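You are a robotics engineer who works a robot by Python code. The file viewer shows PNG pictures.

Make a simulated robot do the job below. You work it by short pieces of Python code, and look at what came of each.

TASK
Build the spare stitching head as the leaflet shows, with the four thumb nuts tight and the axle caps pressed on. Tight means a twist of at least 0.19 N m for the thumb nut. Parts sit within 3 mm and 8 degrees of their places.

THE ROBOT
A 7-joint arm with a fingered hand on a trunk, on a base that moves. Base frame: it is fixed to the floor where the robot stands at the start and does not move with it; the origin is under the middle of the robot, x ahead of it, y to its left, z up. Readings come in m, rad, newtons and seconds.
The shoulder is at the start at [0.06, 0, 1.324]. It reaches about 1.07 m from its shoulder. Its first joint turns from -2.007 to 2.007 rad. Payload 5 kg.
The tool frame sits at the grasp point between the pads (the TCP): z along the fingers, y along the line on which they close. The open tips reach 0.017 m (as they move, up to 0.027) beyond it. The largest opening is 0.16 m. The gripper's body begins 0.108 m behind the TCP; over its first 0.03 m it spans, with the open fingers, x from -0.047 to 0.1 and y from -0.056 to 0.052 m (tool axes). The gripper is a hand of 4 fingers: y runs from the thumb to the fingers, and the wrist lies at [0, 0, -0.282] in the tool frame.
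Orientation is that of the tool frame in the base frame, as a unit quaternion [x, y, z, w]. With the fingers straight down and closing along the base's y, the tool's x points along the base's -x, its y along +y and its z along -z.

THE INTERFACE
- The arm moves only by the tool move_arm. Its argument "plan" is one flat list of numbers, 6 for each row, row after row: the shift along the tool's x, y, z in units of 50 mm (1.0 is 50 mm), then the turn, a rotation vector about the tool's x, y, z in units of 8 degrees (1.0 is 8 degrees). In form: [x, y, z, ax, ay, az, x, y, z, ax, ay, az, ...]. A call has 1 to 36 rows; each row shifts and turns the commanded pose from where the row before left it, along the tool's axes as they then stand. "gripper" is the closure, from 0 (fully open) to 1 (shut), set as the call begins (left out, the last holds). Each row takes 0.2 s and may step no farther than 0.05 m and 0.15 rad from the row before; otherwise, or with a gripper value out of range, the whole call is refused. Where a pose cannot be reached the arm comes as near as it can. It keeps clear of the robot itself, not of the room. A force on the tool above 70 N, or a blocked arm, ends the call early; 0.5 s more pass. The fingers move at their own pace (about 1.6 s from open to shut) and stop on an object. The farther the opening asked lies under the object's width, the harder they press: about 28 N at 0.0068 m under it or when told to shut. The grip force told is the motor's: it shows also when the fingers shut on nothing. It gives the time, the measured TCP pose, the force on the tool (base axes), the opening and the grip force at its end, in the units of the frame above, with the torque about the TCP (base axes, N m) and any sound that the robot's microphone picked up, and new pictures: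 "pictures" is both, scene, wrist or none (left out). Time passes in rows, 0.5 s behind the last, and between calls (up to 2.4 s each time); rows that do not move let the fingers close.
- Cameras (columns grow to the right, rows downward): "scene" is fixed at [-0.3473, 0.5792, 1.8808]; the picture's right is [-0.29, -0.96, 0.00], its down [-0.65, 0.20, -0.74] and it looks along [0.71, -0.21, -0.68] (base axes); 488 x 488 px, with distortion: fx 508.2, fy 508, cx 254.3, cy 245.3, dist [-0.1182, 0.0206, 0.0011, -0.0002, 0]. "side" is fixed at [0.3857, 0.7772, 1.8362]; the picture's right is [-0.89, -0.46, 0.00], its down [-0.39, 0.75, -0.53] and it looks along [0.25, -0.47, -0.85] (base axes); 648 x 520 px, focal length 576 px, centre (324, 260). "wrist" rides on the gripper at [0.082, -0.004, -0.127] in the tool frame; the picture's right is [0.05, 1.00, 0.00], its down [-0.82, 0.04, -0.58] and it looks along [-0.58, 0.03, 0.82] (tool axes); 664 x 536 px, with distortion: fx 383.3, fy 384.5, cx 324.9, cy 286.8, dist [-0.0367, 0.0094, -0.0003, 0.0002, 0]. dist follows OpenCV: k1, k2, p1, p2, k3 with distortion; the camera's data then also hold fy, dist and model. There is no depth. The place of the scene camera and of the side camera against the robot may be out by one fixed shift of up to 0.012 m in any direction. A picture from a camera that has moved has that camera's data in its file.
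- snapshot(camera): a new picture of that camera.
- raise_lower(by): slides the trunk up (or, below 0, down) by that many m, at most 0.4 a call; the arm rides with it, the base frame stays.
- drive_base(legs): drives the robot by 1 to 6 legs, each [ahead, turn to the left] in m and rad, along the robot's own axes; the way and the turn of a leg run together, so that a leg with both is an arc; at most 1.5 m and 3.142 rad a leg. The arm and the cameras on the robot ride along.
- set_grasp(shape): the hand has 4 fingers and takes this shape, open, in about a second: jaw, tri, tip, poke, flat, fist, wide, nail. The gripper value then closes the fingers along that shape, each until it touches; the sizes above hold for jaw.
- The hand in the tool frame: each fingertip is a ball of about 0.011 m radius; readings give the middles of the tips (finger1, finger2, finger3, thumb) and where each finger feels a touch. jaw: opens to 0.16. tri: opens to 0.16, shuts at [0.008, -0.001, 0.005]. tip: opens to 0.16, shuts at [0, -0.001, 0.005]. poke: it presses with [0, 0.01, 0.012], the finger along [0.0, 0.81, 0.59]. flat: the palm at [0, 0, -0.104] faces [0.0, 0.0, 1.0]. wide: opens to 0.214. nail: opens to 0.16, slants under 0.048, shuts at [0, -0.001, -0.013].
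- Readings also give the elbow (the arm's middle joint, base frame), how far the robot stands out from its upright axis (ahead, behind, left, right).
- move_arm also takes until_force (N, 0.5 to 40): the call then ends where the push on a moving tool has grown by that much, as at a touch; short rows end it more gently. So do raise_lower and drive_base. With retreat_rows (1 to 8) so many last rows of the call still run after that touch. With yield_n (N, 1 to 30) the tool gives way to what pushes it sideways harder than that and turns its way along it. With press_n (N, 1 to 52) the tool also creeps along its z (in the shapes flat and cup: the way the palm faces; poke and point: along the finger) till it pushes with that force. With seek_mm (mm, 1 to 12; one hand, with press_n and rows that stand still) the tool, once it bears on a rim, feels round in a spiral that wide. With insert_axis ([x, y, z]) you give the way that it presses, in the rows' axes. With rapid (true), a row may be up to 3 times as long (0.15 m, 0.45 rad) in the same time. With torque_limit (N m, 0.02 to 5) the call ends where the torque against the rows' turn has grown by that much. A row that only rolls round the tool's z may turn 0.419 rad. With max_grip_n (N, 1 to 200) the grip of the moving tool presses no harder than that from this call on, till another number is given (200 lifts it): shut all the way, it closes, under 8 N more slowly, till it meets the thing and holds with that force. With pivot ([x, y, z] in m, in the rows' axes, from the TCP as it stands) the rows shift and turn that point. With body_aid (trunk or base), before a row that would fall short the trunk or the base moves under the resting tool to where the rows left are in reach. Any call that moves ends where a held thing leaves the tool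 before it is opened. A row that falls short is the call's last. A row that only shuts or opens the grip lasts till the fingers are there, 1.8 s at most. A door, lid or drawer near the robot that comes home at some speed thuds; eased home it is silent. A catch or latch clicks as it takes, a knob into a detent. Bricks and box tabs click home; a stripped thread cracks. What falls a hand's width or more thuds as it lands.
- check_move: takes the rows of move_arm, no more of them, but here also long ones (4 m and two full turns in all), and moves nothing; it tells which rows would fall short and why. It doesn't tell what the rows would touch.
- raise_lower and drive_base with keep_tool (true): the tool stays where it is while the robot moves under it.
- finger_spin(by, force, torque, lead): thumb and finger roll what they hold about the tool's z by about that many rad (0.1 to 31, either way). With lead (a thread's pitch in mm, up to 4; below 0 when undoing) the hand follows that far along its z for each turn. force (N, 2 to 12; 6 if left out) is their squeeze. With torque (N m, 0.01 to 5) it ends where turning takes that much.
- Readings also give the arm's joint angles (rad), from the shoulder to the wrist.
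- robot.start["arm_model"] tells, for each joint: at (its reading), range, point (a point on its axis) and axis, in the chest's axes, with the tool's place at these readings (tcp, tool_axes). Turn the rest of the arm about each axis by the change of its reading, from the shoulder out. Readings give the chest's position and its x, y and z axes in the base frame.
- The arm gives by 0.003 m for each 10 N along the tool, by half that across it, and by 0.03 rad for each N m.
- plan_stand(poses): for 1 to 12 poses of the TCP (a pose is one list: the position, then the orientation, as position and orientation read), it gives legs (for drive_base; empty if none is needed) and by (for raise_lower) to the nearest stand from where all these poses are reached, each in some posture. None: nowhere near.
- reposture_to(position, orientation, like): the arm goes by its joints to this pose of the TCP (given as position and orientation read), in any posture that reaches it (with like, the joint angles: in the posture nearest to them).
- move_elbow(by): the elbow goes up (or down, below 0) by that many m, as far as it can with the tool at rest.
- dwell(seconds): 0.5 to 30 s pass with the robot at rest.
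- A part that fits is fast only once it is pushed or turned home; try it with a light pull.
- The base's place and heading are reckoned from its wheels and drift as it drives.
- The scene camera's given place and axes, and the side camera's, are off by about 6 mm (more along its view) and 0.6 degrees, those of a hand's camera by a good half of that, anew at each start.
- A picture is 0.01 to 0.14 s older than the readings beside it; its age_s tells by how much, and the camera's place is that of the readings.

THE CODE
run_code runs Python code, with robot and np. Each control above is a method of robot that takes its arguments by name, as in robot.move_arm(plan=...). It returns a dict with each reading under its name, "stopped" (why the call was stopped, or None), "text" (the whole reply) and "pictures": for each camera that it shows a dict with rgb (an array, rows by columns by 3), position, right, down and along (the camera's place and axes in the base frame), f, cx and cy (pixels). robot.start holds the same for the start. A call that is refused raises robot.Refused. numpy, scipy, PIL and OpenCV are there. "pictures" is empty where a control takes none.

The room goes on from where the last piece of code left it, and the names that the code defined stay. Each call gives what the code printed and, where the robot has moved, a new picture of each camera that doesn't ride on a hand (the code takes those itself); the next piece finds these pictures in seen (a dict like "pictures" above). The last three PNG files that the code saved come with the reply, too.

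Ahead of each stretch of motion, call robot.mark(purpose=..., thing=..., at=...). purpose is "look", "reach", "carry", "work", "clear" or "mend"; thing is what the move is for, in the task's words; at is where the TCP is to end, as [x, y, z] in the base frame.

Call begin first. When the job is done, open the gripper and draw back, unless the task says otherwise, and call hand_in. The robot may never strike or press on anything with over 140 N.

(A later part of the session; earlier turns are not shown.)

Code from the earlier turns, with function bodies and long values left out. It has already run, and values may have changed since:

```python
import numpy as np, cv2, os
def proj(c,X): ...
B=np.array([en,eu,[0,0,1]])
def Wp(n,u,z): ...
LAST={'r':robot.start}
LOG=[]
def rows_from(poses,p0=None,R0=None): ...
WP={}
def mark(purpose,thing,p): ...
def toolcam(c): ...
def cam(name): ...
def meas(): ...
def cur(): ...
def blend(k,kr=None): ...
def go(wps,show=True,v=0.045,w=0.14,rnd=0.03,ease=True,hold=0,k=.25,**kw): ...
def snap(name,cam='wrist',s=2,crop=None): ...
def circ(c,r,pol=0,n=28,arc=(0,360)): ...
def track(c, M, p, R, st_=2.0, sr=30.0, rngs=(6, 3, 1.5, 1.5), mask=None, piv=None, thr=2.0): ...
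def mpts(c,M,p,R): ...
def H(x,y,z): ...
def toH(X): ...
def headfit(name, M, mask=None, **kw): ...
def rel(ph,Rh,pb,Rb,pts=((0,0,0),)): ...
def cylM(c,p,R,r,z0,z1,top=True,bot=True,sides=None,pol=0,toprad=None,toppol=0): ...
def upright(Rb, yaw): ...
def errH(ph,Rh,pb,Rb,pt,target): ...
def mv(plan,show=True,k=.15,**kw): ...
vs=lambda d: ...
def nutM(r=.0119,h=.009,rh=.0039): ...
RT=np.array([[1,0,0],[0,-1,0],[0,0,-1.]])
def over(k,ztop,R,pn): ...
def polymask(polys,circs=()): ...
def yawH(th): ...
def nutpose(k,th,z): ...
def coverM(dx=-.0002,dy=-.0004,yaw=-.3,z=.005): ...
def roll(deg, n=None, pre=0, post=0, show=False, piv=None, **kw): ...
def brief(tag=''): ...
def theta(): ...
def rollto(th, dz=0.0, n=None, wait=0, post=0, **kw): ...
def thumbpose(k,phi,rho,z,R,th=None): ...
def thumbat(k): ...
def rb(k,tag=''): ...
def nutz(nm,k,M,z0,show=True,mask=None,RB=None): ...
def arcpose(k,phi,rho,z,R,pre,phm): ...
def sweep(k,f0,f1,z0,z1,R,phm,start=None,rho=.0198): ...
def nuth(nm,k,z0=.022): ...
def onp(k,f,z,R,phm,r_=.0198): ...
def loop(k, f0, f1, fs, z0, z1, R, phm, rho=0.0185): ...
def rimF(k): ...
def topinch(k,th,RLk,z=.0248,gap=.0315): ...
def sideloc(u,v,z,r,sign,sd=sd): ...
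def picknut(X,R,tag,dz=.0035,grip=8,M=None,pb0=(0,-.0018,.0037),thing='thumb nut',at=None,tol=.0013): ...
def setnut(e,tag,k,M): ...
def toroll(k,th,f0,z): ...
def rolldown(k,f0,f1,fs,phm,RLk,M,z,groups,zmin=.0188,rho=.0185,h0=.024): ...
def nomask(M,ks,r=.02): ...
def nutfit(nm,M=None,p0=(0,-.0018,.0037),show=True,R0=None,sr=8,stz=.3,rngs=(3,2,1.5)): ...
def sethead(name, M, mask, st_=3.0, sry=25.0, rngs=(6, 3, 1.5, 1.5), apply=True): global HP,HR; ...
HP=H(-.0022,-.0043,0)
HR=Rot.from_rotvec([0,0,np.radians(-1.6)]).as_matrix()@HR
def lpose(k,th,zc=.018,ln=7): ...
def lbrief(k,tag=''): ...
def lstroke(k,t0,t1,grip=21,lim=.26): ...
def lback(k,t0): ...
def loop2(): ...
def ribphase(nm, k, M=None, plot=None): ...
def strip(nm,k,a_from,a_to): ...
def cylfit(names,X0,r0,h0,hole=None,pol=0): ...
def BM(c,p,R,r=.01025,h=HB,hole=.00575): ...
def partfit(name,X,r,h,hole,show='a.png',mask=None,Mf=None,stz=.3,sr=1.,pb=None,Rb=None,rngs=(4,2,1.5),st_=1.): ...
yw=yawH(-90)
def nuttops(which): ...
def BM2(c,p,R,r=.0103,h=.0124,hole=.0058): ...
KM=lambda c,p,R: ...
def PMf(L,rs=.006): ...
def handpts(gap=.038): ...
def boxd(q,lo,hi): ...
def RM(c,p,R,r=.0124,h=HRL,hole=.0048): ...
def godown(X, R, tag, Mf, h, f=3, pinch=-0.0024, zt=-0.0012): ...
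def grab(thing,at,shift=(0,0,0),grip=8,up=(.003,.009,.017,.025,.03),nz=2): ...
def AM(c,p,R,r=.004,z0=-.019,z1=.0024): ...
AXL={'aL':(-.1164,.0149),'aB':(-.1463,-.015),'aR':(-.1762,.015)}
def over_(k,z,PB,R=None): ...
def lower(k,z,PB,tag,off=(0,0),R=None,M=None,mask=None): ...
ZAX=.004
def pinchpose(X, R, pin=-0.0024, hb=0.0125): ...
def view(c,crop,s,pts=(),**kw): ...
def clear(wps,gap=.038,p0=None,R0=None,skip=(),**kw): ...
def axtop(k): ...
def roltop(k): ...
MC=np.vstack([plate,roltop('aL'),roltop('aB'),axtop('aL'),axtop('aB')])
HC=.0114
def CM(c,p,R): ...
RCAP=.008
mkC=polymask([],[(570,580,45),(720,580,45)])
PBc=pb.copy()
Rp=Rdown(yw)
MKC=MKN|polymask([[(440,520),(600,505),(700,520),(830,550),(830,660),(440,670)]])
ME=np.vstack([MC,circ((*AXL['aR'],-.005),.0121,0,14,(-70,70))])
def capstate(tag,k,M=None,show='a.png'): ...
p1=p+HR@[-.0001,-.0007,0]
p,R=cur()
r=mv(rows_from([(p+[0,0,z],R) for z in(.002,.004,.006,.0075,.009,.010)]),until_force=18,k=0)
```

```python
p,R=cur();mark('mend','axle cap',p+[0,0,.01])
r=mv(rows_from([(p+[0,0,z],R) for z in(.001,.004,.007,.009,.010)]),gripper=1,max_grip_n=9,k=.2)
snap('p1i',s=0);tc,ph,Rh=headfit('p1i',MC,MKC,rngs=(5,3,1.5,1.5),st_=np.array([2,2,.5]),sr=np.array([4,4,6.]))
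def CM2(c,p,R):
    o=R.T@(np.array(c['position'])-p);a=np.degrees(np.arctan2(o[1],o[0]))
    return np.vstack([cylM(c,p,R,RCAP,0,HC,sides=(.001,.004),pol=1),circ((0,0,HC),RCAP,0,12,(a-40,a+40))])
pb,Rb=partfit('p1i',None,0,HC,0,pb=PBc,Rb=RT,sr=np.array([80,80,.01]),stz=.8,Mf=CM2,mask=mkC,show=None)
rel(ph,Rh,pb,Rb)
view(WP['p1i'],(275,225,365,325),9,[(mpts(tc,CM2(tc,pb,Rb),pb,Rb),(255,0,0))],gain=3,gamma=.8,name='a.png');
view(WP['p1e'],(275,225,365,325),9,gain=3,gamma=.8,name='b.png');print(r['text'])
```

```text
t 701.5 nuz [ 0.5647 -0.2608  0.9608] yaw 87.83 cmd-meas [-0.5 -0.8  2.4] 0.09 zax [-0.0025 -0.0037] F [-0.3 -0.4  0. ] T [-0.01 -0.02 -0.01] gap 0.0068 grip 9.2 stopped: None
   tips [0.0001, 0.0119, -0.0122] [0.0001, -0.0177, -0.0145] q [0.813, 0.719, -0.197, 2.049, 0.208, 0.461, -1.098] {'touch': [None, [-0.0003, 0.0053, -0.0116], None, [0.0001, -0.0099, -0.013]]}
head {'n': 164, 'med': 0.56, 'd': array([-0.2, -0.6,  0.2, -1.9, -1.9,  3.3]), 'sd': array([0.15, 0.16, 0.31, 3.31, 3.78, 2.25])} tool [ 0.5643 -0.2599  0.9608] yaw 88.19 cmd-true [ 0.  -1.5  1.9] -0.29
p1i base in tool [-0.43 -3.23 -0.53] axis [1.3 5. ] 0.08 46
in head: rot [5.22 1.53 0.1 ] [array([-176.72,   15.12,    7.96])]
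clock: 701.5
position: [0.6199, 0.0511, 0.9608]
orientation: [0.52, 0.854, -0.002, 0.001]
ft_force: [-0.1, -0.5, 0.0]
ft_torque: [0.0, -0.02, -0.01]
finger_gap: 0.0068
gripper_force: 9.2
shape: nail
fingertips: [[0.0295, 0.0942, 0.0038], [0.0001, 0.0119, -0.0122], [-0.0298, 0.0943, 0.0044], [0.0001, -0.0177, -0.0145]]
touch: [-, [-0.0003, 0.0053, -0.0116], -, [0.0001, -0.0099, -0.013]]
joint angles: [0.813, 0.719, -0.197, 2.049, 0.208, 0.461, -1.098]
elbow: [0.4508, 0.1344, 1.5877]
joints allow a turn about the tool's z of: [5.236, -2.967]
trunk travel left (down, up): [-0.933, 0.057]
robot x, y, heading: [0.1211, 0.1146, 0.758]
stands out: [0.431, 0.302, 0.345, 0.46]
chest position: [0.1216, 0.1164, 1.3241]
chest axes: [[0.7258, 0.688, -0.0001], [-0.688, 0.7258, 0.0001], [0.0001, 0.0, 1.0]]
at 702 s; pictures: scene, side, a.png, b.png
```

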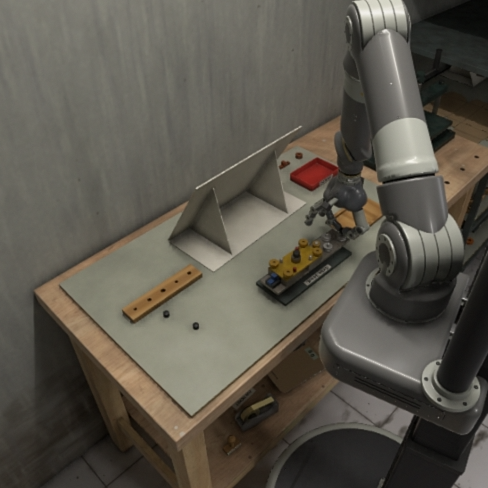

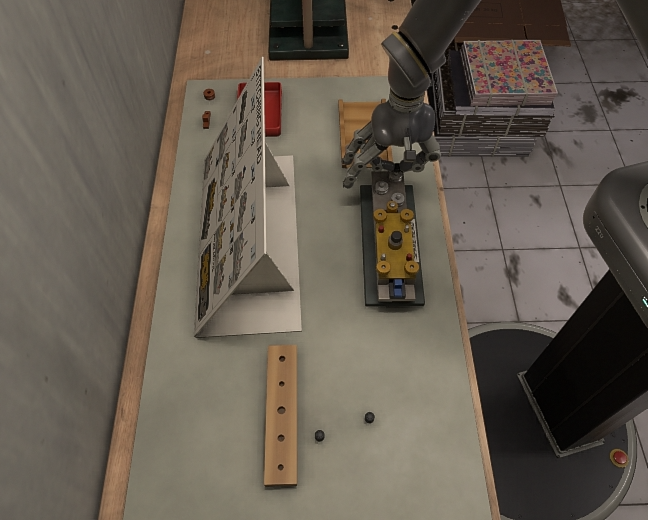

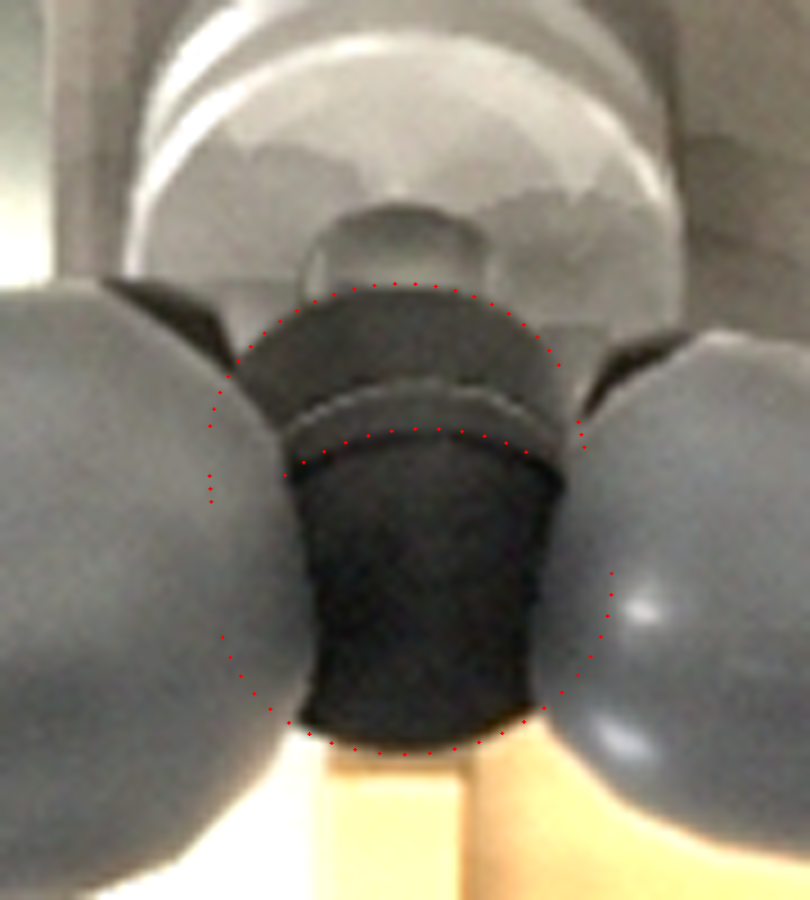

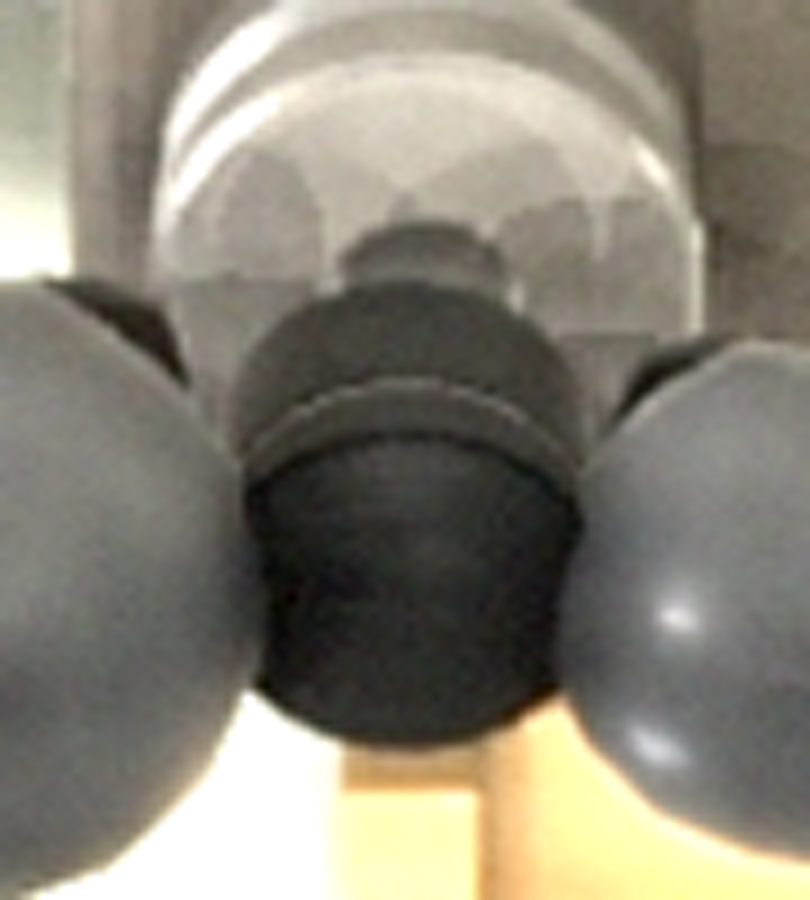

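```python
PBc,RBc=pb.copy(),Rb.copy()
Rc=upright(RBc,yw);print(B@Rc[:,2])
tp=over_('aR',.0066,PBc,Rc)+Wp(-.0002,-.0009,0)-Wp(0,0,0)
mark('mend','axle cap',over_('aR',-.004,PBc,Rc))
go([(tp+[0,0,.0015],Rc),(tp,Rc)],v=.004,w=.04,k=.15,rnd=.001)
snap('p1j',s=0);tc,ph,Rh=headfit('p1j',MC,MKC,rngs=(5,3,1.5,1.5),st_=np.array([2,2,.5]),sr=np.array([4,4,6.]))
pb,Rb=partfit('p1j',None,0,HC,0,pb=PBc,Rb=RBc,sr=np.array([30,30,.01]),stz=.3,Mf=CM2,mask=mkC,show=None)
rel(ph,Rh,pb,Rb);print('err',errH(ph,Rh,pb,Rb,(0,0,0),(*AXL['aR'],ZAX))*1000)
view(WP['p1j'],(275,225,365,325),9,[(mpts(tc,CM2(tc,pb,Rb),pb,Rb),(255,0,0)),(mpts(tc,ME,ph,Rh),(0,255,0))],gain=3,gamma=.8,name='a.png');
```

```text
[ 0.0883  0.0202 -0.9959]
t 702.8 nuz [ 0.563  -0.2585  0.958 ] yaw 88.40 cmd-meas [ 1.2 -1.9  1.7] -0.25 zax [0.0846 0.0248] F [-0.2 -0.2  0.2] T [-0.   -0.01 -0.01] gap 0.0069 grip 9.6 stopped: None
   tips [0.0001, 0.0119, -0.0122] [0.0001, -0.0177, -0.0145] q [0.976, 0.703, -0.066, 2.087, 0.281, 0.382, -1.204] {'touch': [None, [0.0003, 0.0057, -0.0109], None, [-0.0003, -0.0107, -0.0122]]}
head {'n': 165, 'med': 0.52, 'd': array([ 0.1, -0.7,  0. , -0.5, -1.7,  2.8]), 'sd': array([0.13, 0.15, 0.3 , 3.41, 3.8 , 2.64])} tool [ 0.5643 -0.2586  0.9575] yaw 88.69 cmd-true [-0.2 -1.4  2. ] -0.50
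p1j base in tool [-0.42 -3.36 -0.5 ] axis [1.3 4.9] 0.07 46
in head: rot [ 0.07 -0.25  0.55] [array([-175.4 ,   15.32,    4.33])]
err [-0.7973 -0.322  -0.3348]
at 703 s; pictures: scene, side, a.png
```

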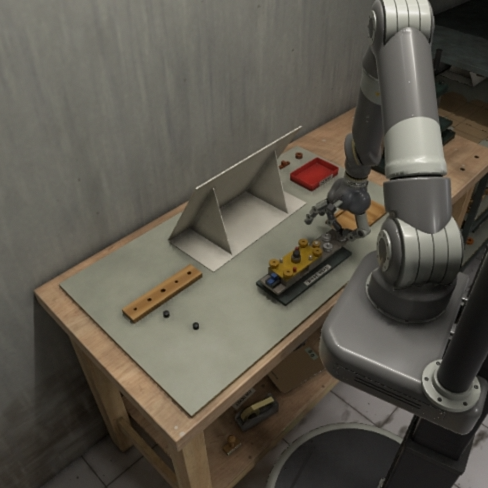

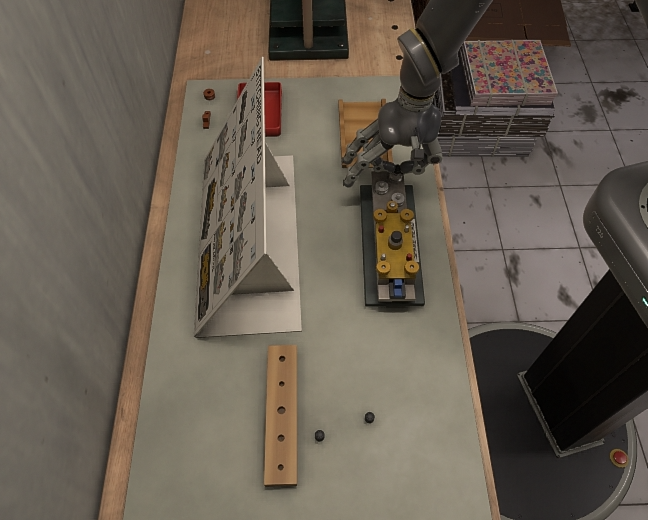

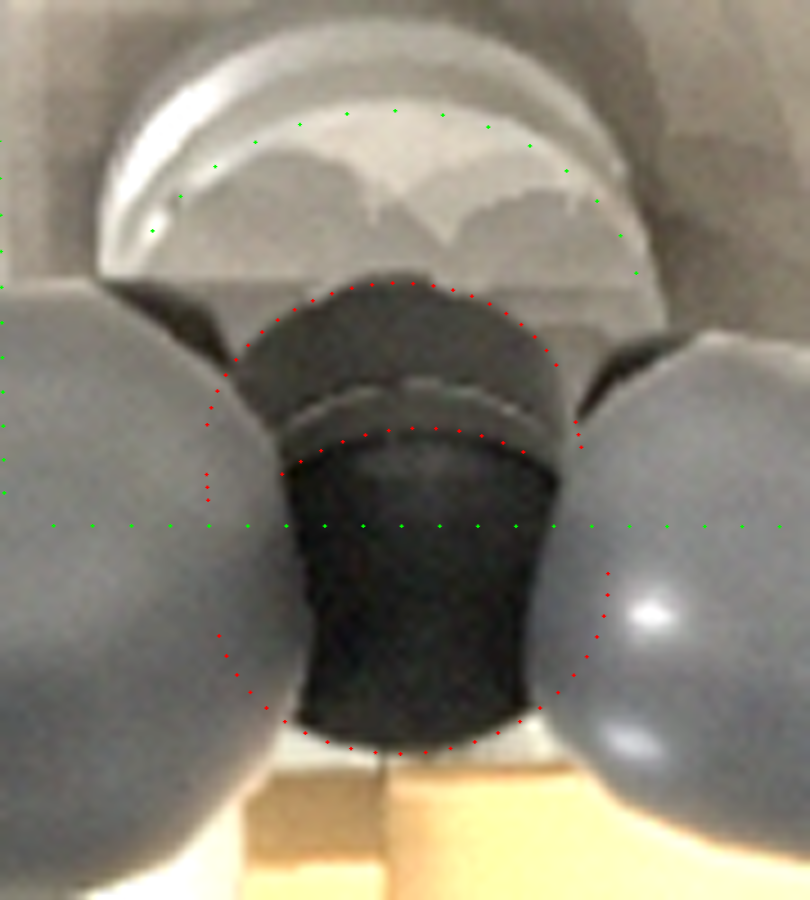

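```python
def zc(r=None):
    r=r or LAST['r'];p,R=meas();q=toH(p+R@PBc)*1000;T=B@np.array(r['ft_torque']);F=B@np.array(r.get('mean force',r['ft_force']))
    print('t %.1f base'%r['clock'],np.round(q,1),'F',np.round(F,1),'T',np.round(T,2),'gap',r['finger_gap'],'g',r['gripper_force'],'heard',r.get('heard'),[tuple(int(round(x*1000)) for x in t) if t else '-' for t in r.get('touch',[])][1::2],(r['stopped'] or '')[:60])
blend(1,0);p,R=cur();p1=p+HR@[-.0004,-.0002,0]
r=mv(rows_from([(p1-[0,0,z],R) for z in(.0008,.002,.0035,.005,.0065,.008,.009)])+[0]*12,until_force=3.5,k=0,show=False);zc()
```

```text
t 704.3 base [-176.9   14.4    1.4] F [0.2 0.6 1.7] T [-0.02  0.   -0.01] gap 0.0068 g 8.9 heard None [(1, 5, -7), (1, -10, -14)] stopped in row 5: the force on the tool changed by as much a
at 704 s; pictures: scene, side
```

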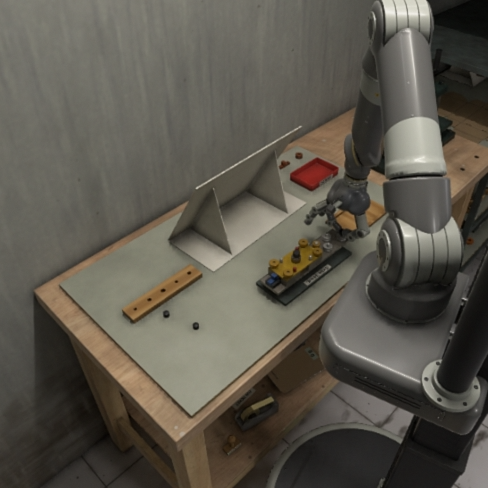

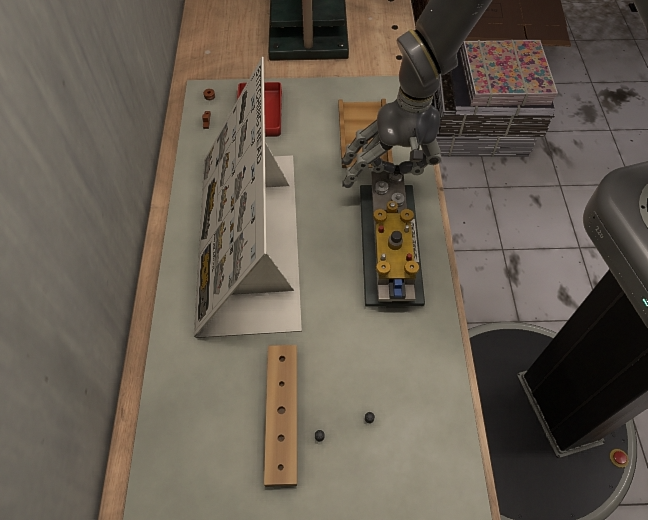

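```python
def capview(tag,k,M=None,name='a.png'):
    snap(tag,s=0);tc,ph,Rh=headfit(tag,MC if M is None else M,MKC,rngs=(5,3,1.5,1.5),st_=np.array([2,2,.5]),sr=np.array([4,4,6.]))
    pb,Rb=partfit(tag,None,0,HC,0,pb=PBc,Rb=RBc,sr=np.array([50,50,.01]),stz=.6,Mf=CM2,mask=mkC,show=None,rngs=(5,2,1.5))
    rel(ph,Rh,pb,Rb)
    view(WP[tag],(275,225,365,325),9,[(mpts(tc,CM2(tc,pb,Rb),pb,Rb),(255,0,0)),(mpts(tc,circ((*AXL[k],-.005),.0121,0,24,(-90,90)),ph,Rh),(0,255,0))],gain=3,gamma=.8,name=name);return tc,ph,Rh,pb,Rb
capview('p1k','aR');
```

```text
head {'n': 164, 'med': 0.68, 'd': array([-1. , -0.7,  0.2, -1.2, -2.3,  4.4]), 'sd': array([0.16, 0.17, 0.33, 3.34, 3.81, 2.67])} tool [ 0.5653 -0.2592  0.9552] yaw 88.75 cmd-true [-2.   0.2 -0.7] -0.54
p1k base in tool [-1.16 -4.36 -0.97] axis [2.5 5.9] 0.31 43
in head: rot [1.05 0.87 0.53] [array([-176.7 ,   15.25,    2.36])]
at 704 s; pictures: a.png
```

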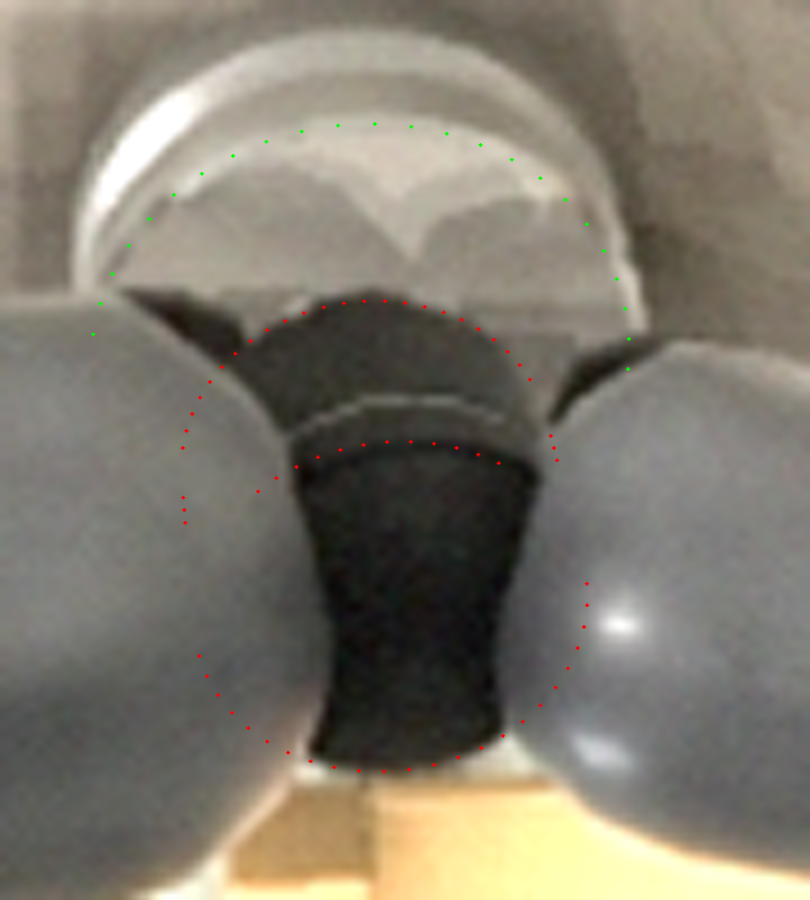

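```python
p,R=cur();mark('work','axle cap',p-[0,0,.005])
r=mv(rows_from([(p-[0,0,z],R) for z in(.001,.002,.003,.004,.005,.006)])+[0]*12,until_force=9,max_grip_n=14,gripper=1,k=0,show=False);zc()
capview('p1l','aR');
```

```text
t 706.2 base [-178.2   14.3    1.4] F [ 0.8 -0.9  0.9] T [-0.02 -0.01 -0.02] gap 0.0056 g 14.0 heard None [(1, 5, -9), (0, -11, -14)] stopped in row 7: the force on the tool changed by as much a
head {'n': 160, 'med': 0.65, 'd': array([-1.4, -0.1,  0.3, -0.7, -1.9,  1.7]), 'sd': array([0.2 , 0.16, 0.31, 3.23, 3.77, 2.65])} tool [ 0.5652 -0.2594  0.9538] yaw 88.60 cmd-true [-1.7  0.2  0.7] -0.36
p1l base in tool [-1.39 -4.33 -0.92] axis [2.1 5.6] 0.46 43
in head: rot [0.83 0.46 0.4 ] [array([-177.18,   15.32,    0.9 ])]
at 706 s; pictures: scene, side, a.png
```

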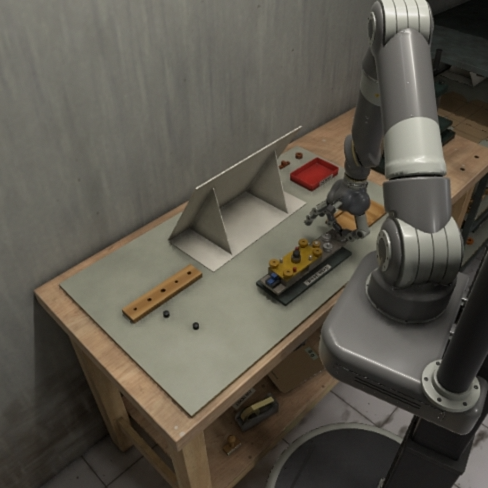

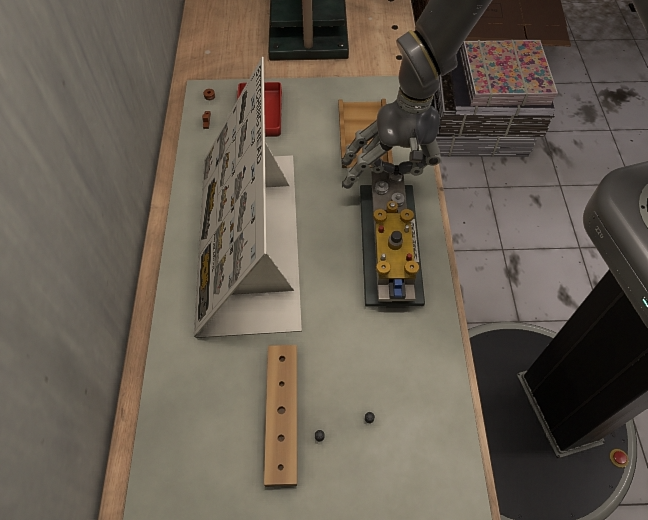

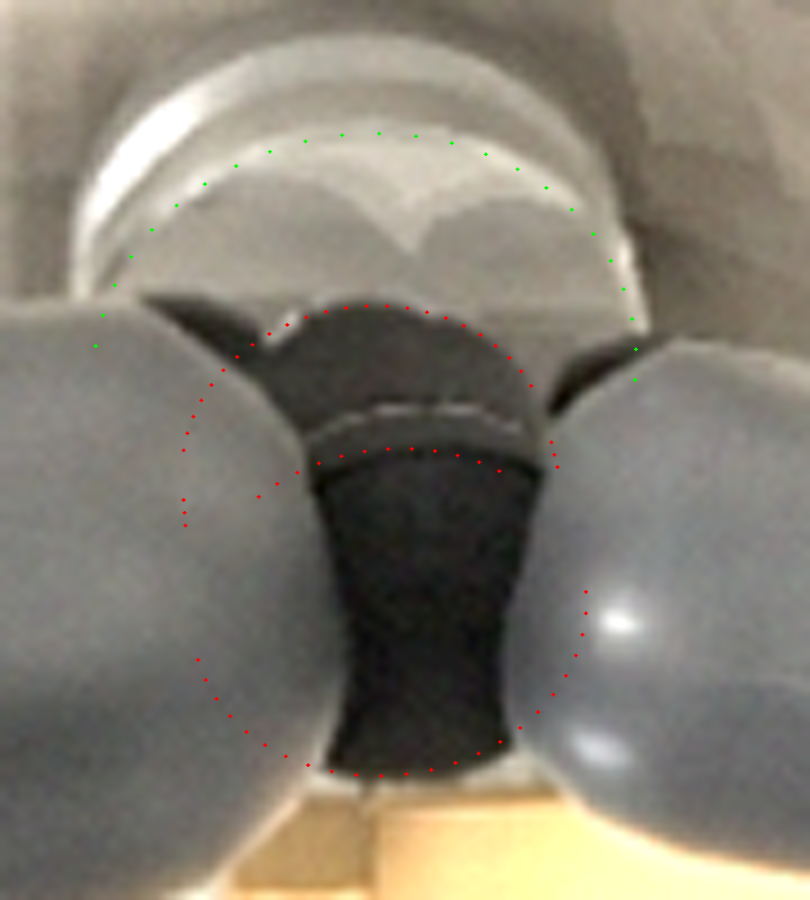

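```python
p,R=cur();mark('mend','axle cap',p)
r=mv([0]*24,gripper=1-.0108/.16,max_grip_n=14,k=0,show=False);zc()
capview('p1m','aR');print(r['fingertips'])
```

```text
t 707.9 base [-177.9   14.4    1.1] F [ 0.3 -0.3  0.2] T [-0.01  0.05  0.01] gap 0.0106 g 0.2 heard None [] 
head {'n': 162, 'med': 0.72, 'd': array([-1.3, -0.1,  0.2, -0.8, -1.7,  1.9]), 'sd': array([0.2 , 0.16, 0.31, 3.27, 3.76, 2.73])} tool [ 0.5651 -0.2592  0.9533] yaw 88.60 cmd-true [-1.5 -0.1  1.2] -0.36
p1m base in tool [-1.49 -3.16 -0.41] axis [6.  5.3] 0.2 46
in head: rot [0.53 4.36 0.08] [array([-177.02,   14.28,    0.01])]
[[0.0297, 0.1167, -0.0078], [-0.0001, 0.0158, -0.0119], [-0.0302, 0.1201, -0.0102], [0.0, -0.018, -0.0134]]
at 708 s; pictures: scene, side, a.png
```

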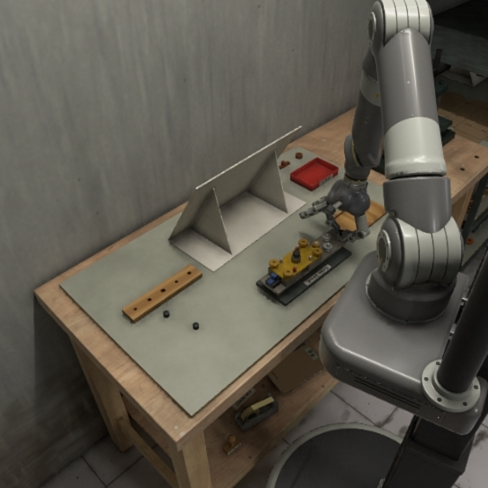

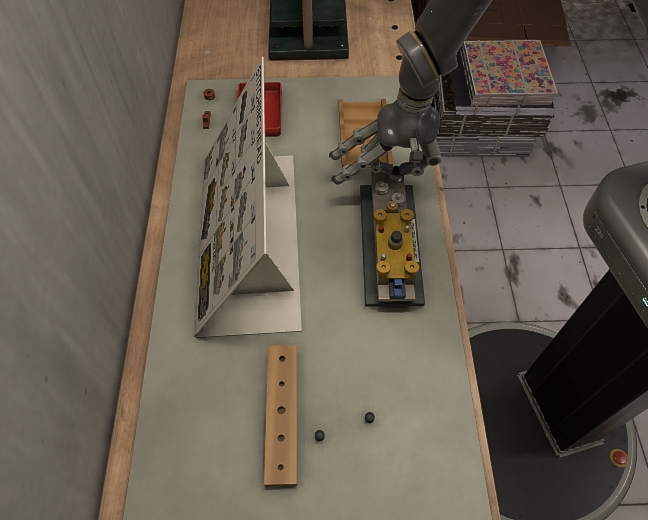

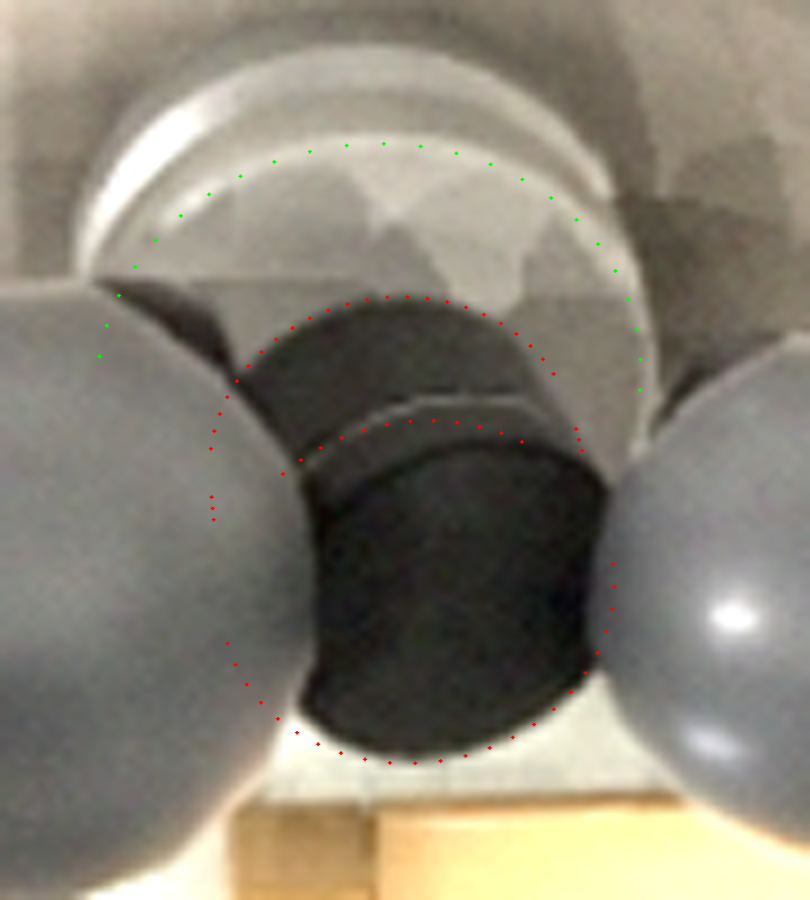

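```python
r=mv([0]*18,gripper=1-.023/.16,max_grip_n=8,k=0,show=False);zc()
snap('p1n',s=0);tc,ph,Rh=headfit('p1n',MC,MKC,rngs=(5,3,1.5,1.5),st_=np.array([2,2,.5]),sr=np.array([4,4,6.]))
view(WP['p1n'],(270,220,375,325),9,[(mpts(tc,circ((*AXL['aR'],-.005),.0121,0,24,(-90,90)),ph,Rh),(0,255,0))],gain=3,gamma=.8,name='a.png');print(r['fingertips'])
```

```text
t 709.0 base [-177.9   14.4    1. ] F [-0.3 -0.4  0.2] T [0.   0.02 0.03] gap 0.0231 g 0.1 heard None [] 
head {'n': 163, 'med': 0.66, 'd': array([-1.3, -0.1,  0.2, -0.6, -1.7,  1.7]), 'sd': array([0.2 , 0.16, 0.31, 3.21, 3.76, 2.75])} tool [ 0.565  -0.2592  0.9532] yaw 88.59 cmd-true [-1.5 -0.1  1.3] -0.35
[[0.0305, 0.1248, -0.0154], [-0.0001, 0.0221, -0.0117], [-0.0305, 0.1219, -0.0117], [0.001, -0.0238, -0.0136]]
at 709 s; pictures: scene, side, a.png
```

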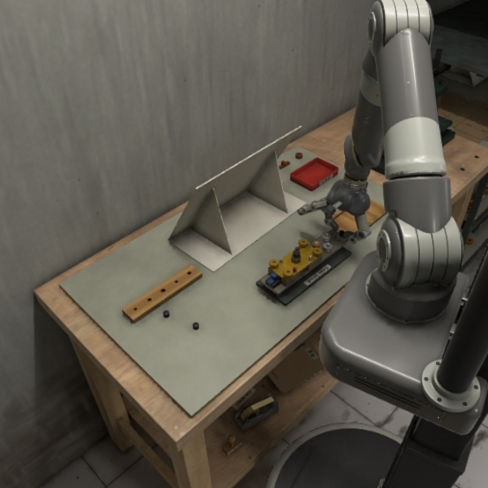

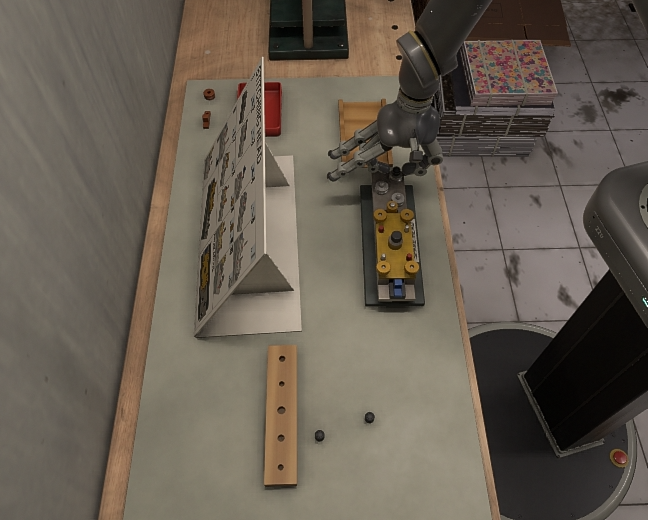

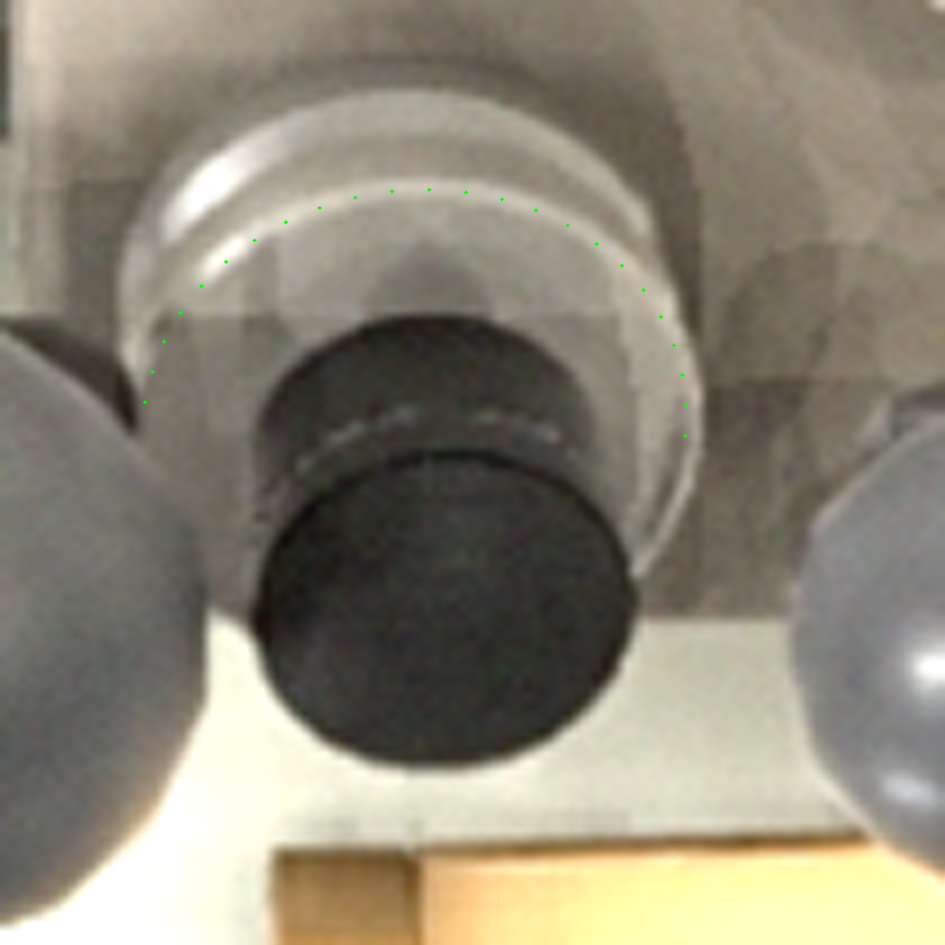

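```python
def capz(tag,k,name='a.png',mask=None,z0=-.002):
    c=cam(tag);p0=H(*AXL[k],z0)
    out=[]
    for it in range(2):
        M=cylM(c,p0,HR,RCAP,0,HC,sides=(.001,HC-.001),pol=1)
        p0,R_,i=track(c,M,p0,HR,st_=np.array([.15,.15,5]),sr=np.array([10,10,.01]),rngs=(5,3,1.5,1.5),mask=mask)
    print(tag,k,'cap base',np.round(toH(p0)*1000,2),i['med'],i['n'])
    m=proj(c,p0+[0,0,.005]);view(WP[tag],(m[0]-45,m[1]-50,m[0]+45,m[1]+40),9,[(mpts(c,M,p0,R_),(255,0,0))],gain=3,gamma=.8,name=name);return toH(p0)
capz('p1n','aR')
# same measure for the picture taken just after the snap, and just before it
mkk=polymask([],[(585,580,52),(705,580,52)])
for t_ in('p1f','p1g'): capz(t_,'aR',name=None,mask=mkk)
```

```text
p1n aR cap base [-176.28   14.92   -2.11] 0.38 66
p1f aR cap base [-176.21   15.09   -2.73] 0.32 21
p1g aR cap base [-176.21   14.95   -3.34] 0.42 21
at 709 s; pictures: a.png
```

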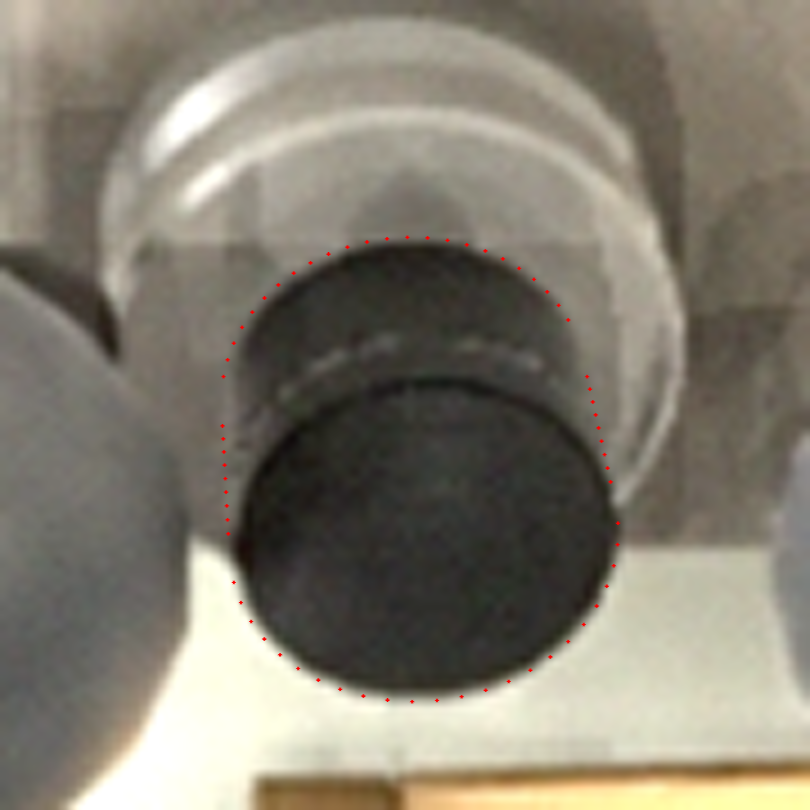

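```python
def truepose(ph,Rh):
    Rt=HR@Rh.T;return HP-Rt@ph,Rt
pt,Rt=truepose(ph,Rh);p,R=cur()
des=H(*AXL['aR'],.0004)-Rp@[0,-.0026,0]
print('delta',B@(des-pt)*1000)
mark('mend','axle cap',des)
go([(p+(des-pt),Rp)],v=.003,w=.04,k=.1)
snap('p1o',s=0);tc,ph,Rh=headfit('p1o',MC,MKC,rngs=(5,3,1.5,1.5),st_=np.array([2,2,.5]),sr=np.array([4,4,6.]))
q=capz('p1o','aR');print('cap base in tool',np.round((ph+Rh@q)*1000,2))
```

```text
delta [-1.2938 -0.6849  0.5389]
t 710.3 nuz [ 0.564  -0.2628  0.9525] yaw 88.24 cmd-meas [-1.7  2.9  2.5] -0.14 zax [-0.001   0.0017] F [-0.6 -0.7 -0.3] T [-0.02 -0.01  0.02] gap 0.0232 grip 0.1 stopped: None
   tips [-0.0001, 0.0221, -0.0117] [0.001, -0.0238, -0.0136] q [0.831, 0.738, -0.183, 2.037, 0.211, 0.456, -1.112] 
head {'n': 161, 'med': 0.63, 'd': array([-0.8, -1. ,  0.4, -0.8, -2.1,  3.8]), 'sd': array([0.13, 0.16, 0.31, 3.41, 3.79, 2.55])} tool [ 0.5643 -0.2614  0.9532] yaw 88.57 cmd-true [-1.9  1.2  1.6] -0.46
p1o aR cap base [-176.25   14.83   -2.09] 0.63 64
cap base in tool [ 1.54 -3.03  1.89]
at 710 s; pictures: scene, side, a.png
```

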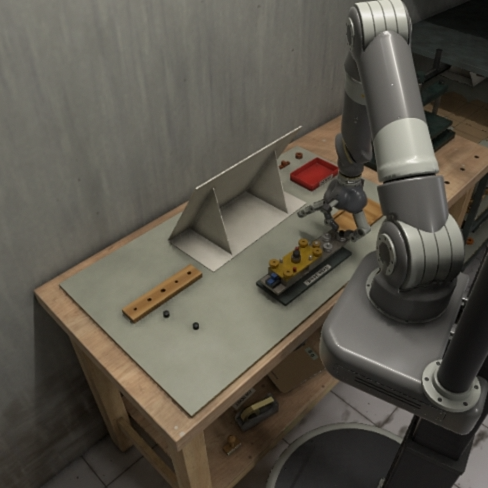

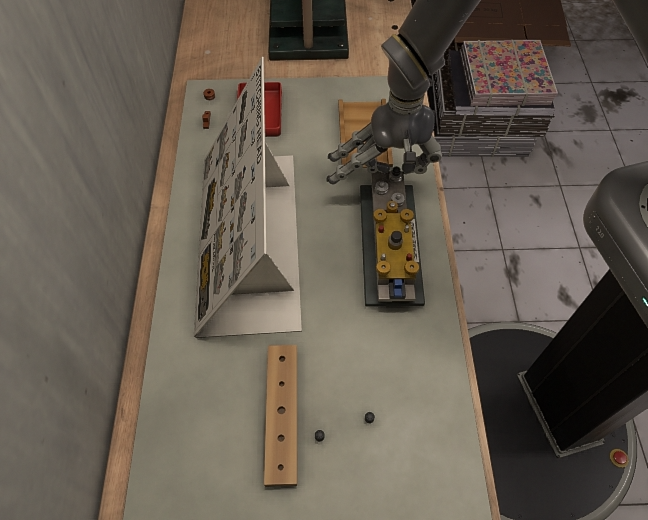

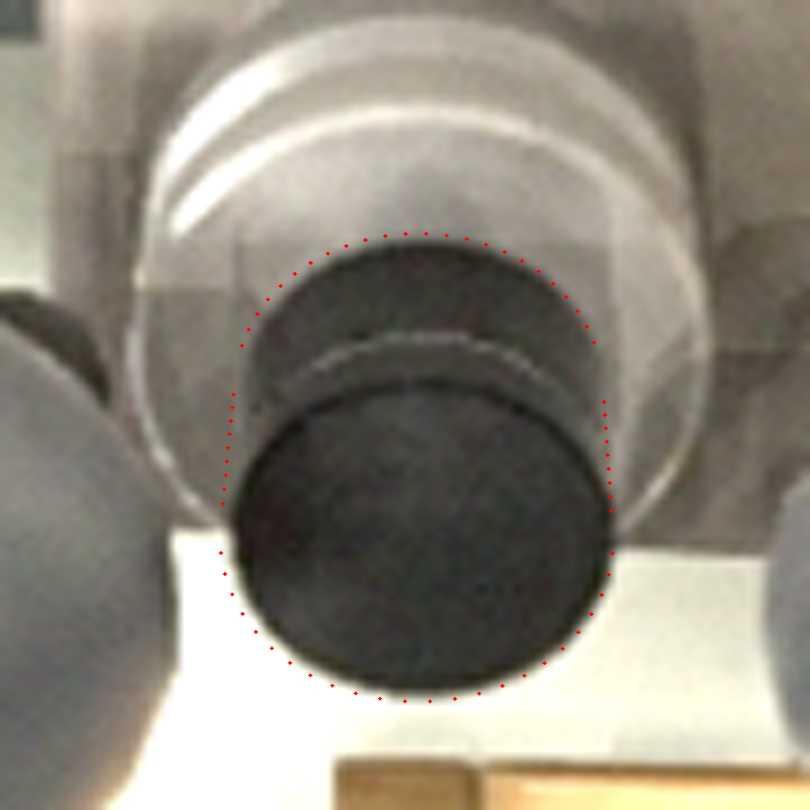

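```python
p,R=cur()
r=mv(rows_from([(p+R@[.0012,-.0003,-.0006],R)])+[0]*6,k=0,show=False)
r=mv([0]*18,gripper=1,max_grip_n=12,k=0,show=False)
PBc=np.array([0,-.0028,.0025]);RBc=RT.copy();zc();print(r['fingertips'])
snap('p1p',s=0);tc,ph,Rh=headfit('p1p',MC,MKC,rngs=(5,3,1.5,1.5),st_=np.array([2,2,.5]),sr=np.array([4,4,6.]))
q=capz('p1p','aR',mask=mkk);print('cap base in tool',np.round((ph+Rh@q)*1000,2))
```

```text
t 712.7 base [-176.9   15.5   -3. ] F [-0.3  0.3  0.4] T [-0.02  0.03  0.  ] gap 0.009 g 12.1 heard None [(-1, 7, -8), (-1, -10, -9)] 
[[0.0294, 0.1025, 0.0007], [0.0008, 0.0138, -0.0112], [-0.03, 0.1036, 0.0009], [0.0002, -0.0192, -0.0146]]
head {'n': 158, 'med': 0.56, 'd': array([-0.9, -1. ,  0.4, -0.7, -1.7,  4.4]), 'sd': array([0.19, 0.17, 0.31, 3.27, 3.76, 2.6 ])} tool [ 0.5636 -0.2592  0.9537] yaw 88.60 cmd-true [-1.4  0.2  1.7] -0.49
p1p aR cap base [-176.2    14.89   -1.35] 0.29 22
cap base in tool [-0.62 -2.33  1.66]
at 713 s; pictures: scene, side, a.png
```

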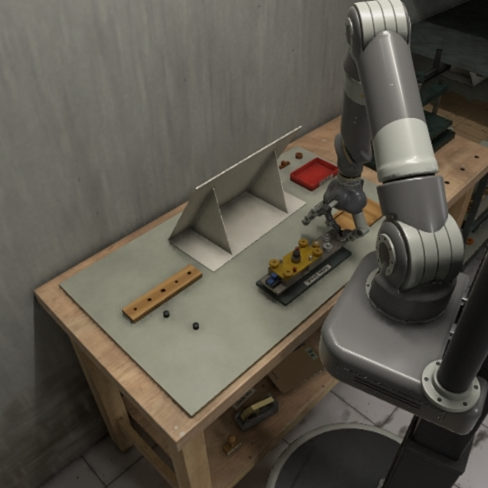

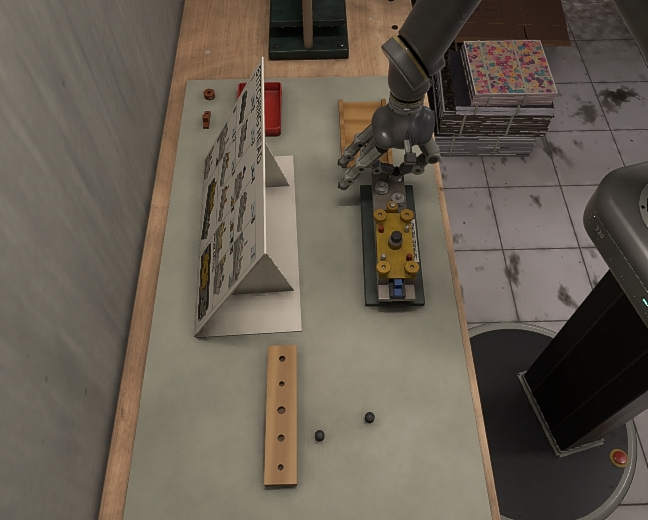

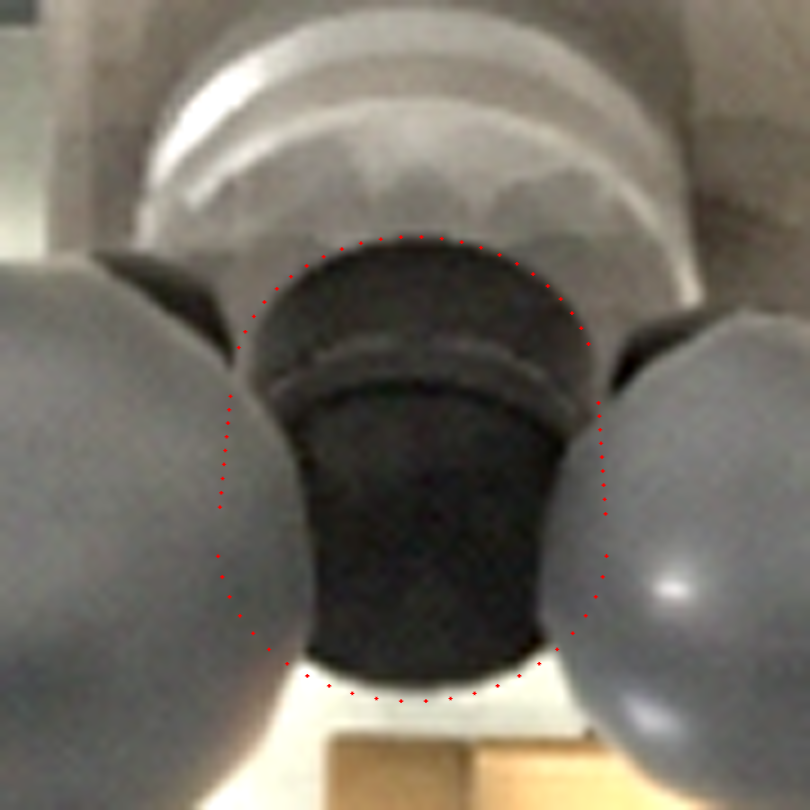

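```python
p,R=cur();mark('work','axle cap',p-[0,0,.003])
def push(dz,n=2,**kw):
    p,R=cur();r=mv(rows_from([(p-[0,0,dz*(i+1)/n],R) for i in range(n)]),k=0,show=False,**kw);zc();return r
tot=0
for dz in(.003,.002,.002,.002,.002,.002):
    r=push(dz);tot+=dz
    if r['ft_force'][2]>14.5 or r['stopped']: break
print('total',tot)
snap('p1q',s=0);tc,ph,Rh=headfit('p1q',MC,MKC,rngs=(5,3,1.5,1.5),st_=np.array([2,2,.5]),sr=np.array([4,4,6.]))
q=capz('p1q','aR',mask=mkk,z0=-.0035);print('cap base in tool',np.round((ph+Rh@q)*1000,2))
```

```text
t 713.5 base [-176.5   16.4   -3.3] F [-1.3  1.   5.4] T [0.01 0.03 0.02] gap 0.0093 g 12.2 heard None [(-1, 6, -8), (-1, -9, -9)] 
t 714.3 base [-177.6   17.2   -4.7] F [-1.2  1.9  7.6] T [-0.01  0.    0.  ] gap 0.0097 g 11.9 heard snap [(-1, 6, -8), (-1, -9, -9)] 
t 714.9 base [-175.    15.5   -5.1] F [-3.6  0.9 13.4] T [-0.04  0.03  0.03] gap 0.0108 g 11.5 heard None [(0, 6, -8), (-1, -9, -9)] 
t 715.5 base [-176.9   16.    -5.4] F [-2.5  1.9 15.1] T [-0.02  0.04 -0.03] gap 0.0111 g 12.4 heard None [(-1, 6, -10), (-2, -10, -10)] 
total 0.009000000000000001
head {'n': 158, 'med': 0.59, 'd': array([-0.9, -0.5,  0.2, -1.6, -2.1,  5. ]), 'sd': array([0.14, 0.14, 0.28, 3.22, 3.71, 2.34])} tool [ 0.5634 -0.2593  0.95  ] yaw 88.56 cmd-true [-1.2  0.3 -3.6] -0.45
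p1q aR cap base [-176.21   14.96   -2.66] 0.11 19
cap base in tool [-0.56 -2.17 -0.74]
at 715 s; pictures: scene, side, a.png
```

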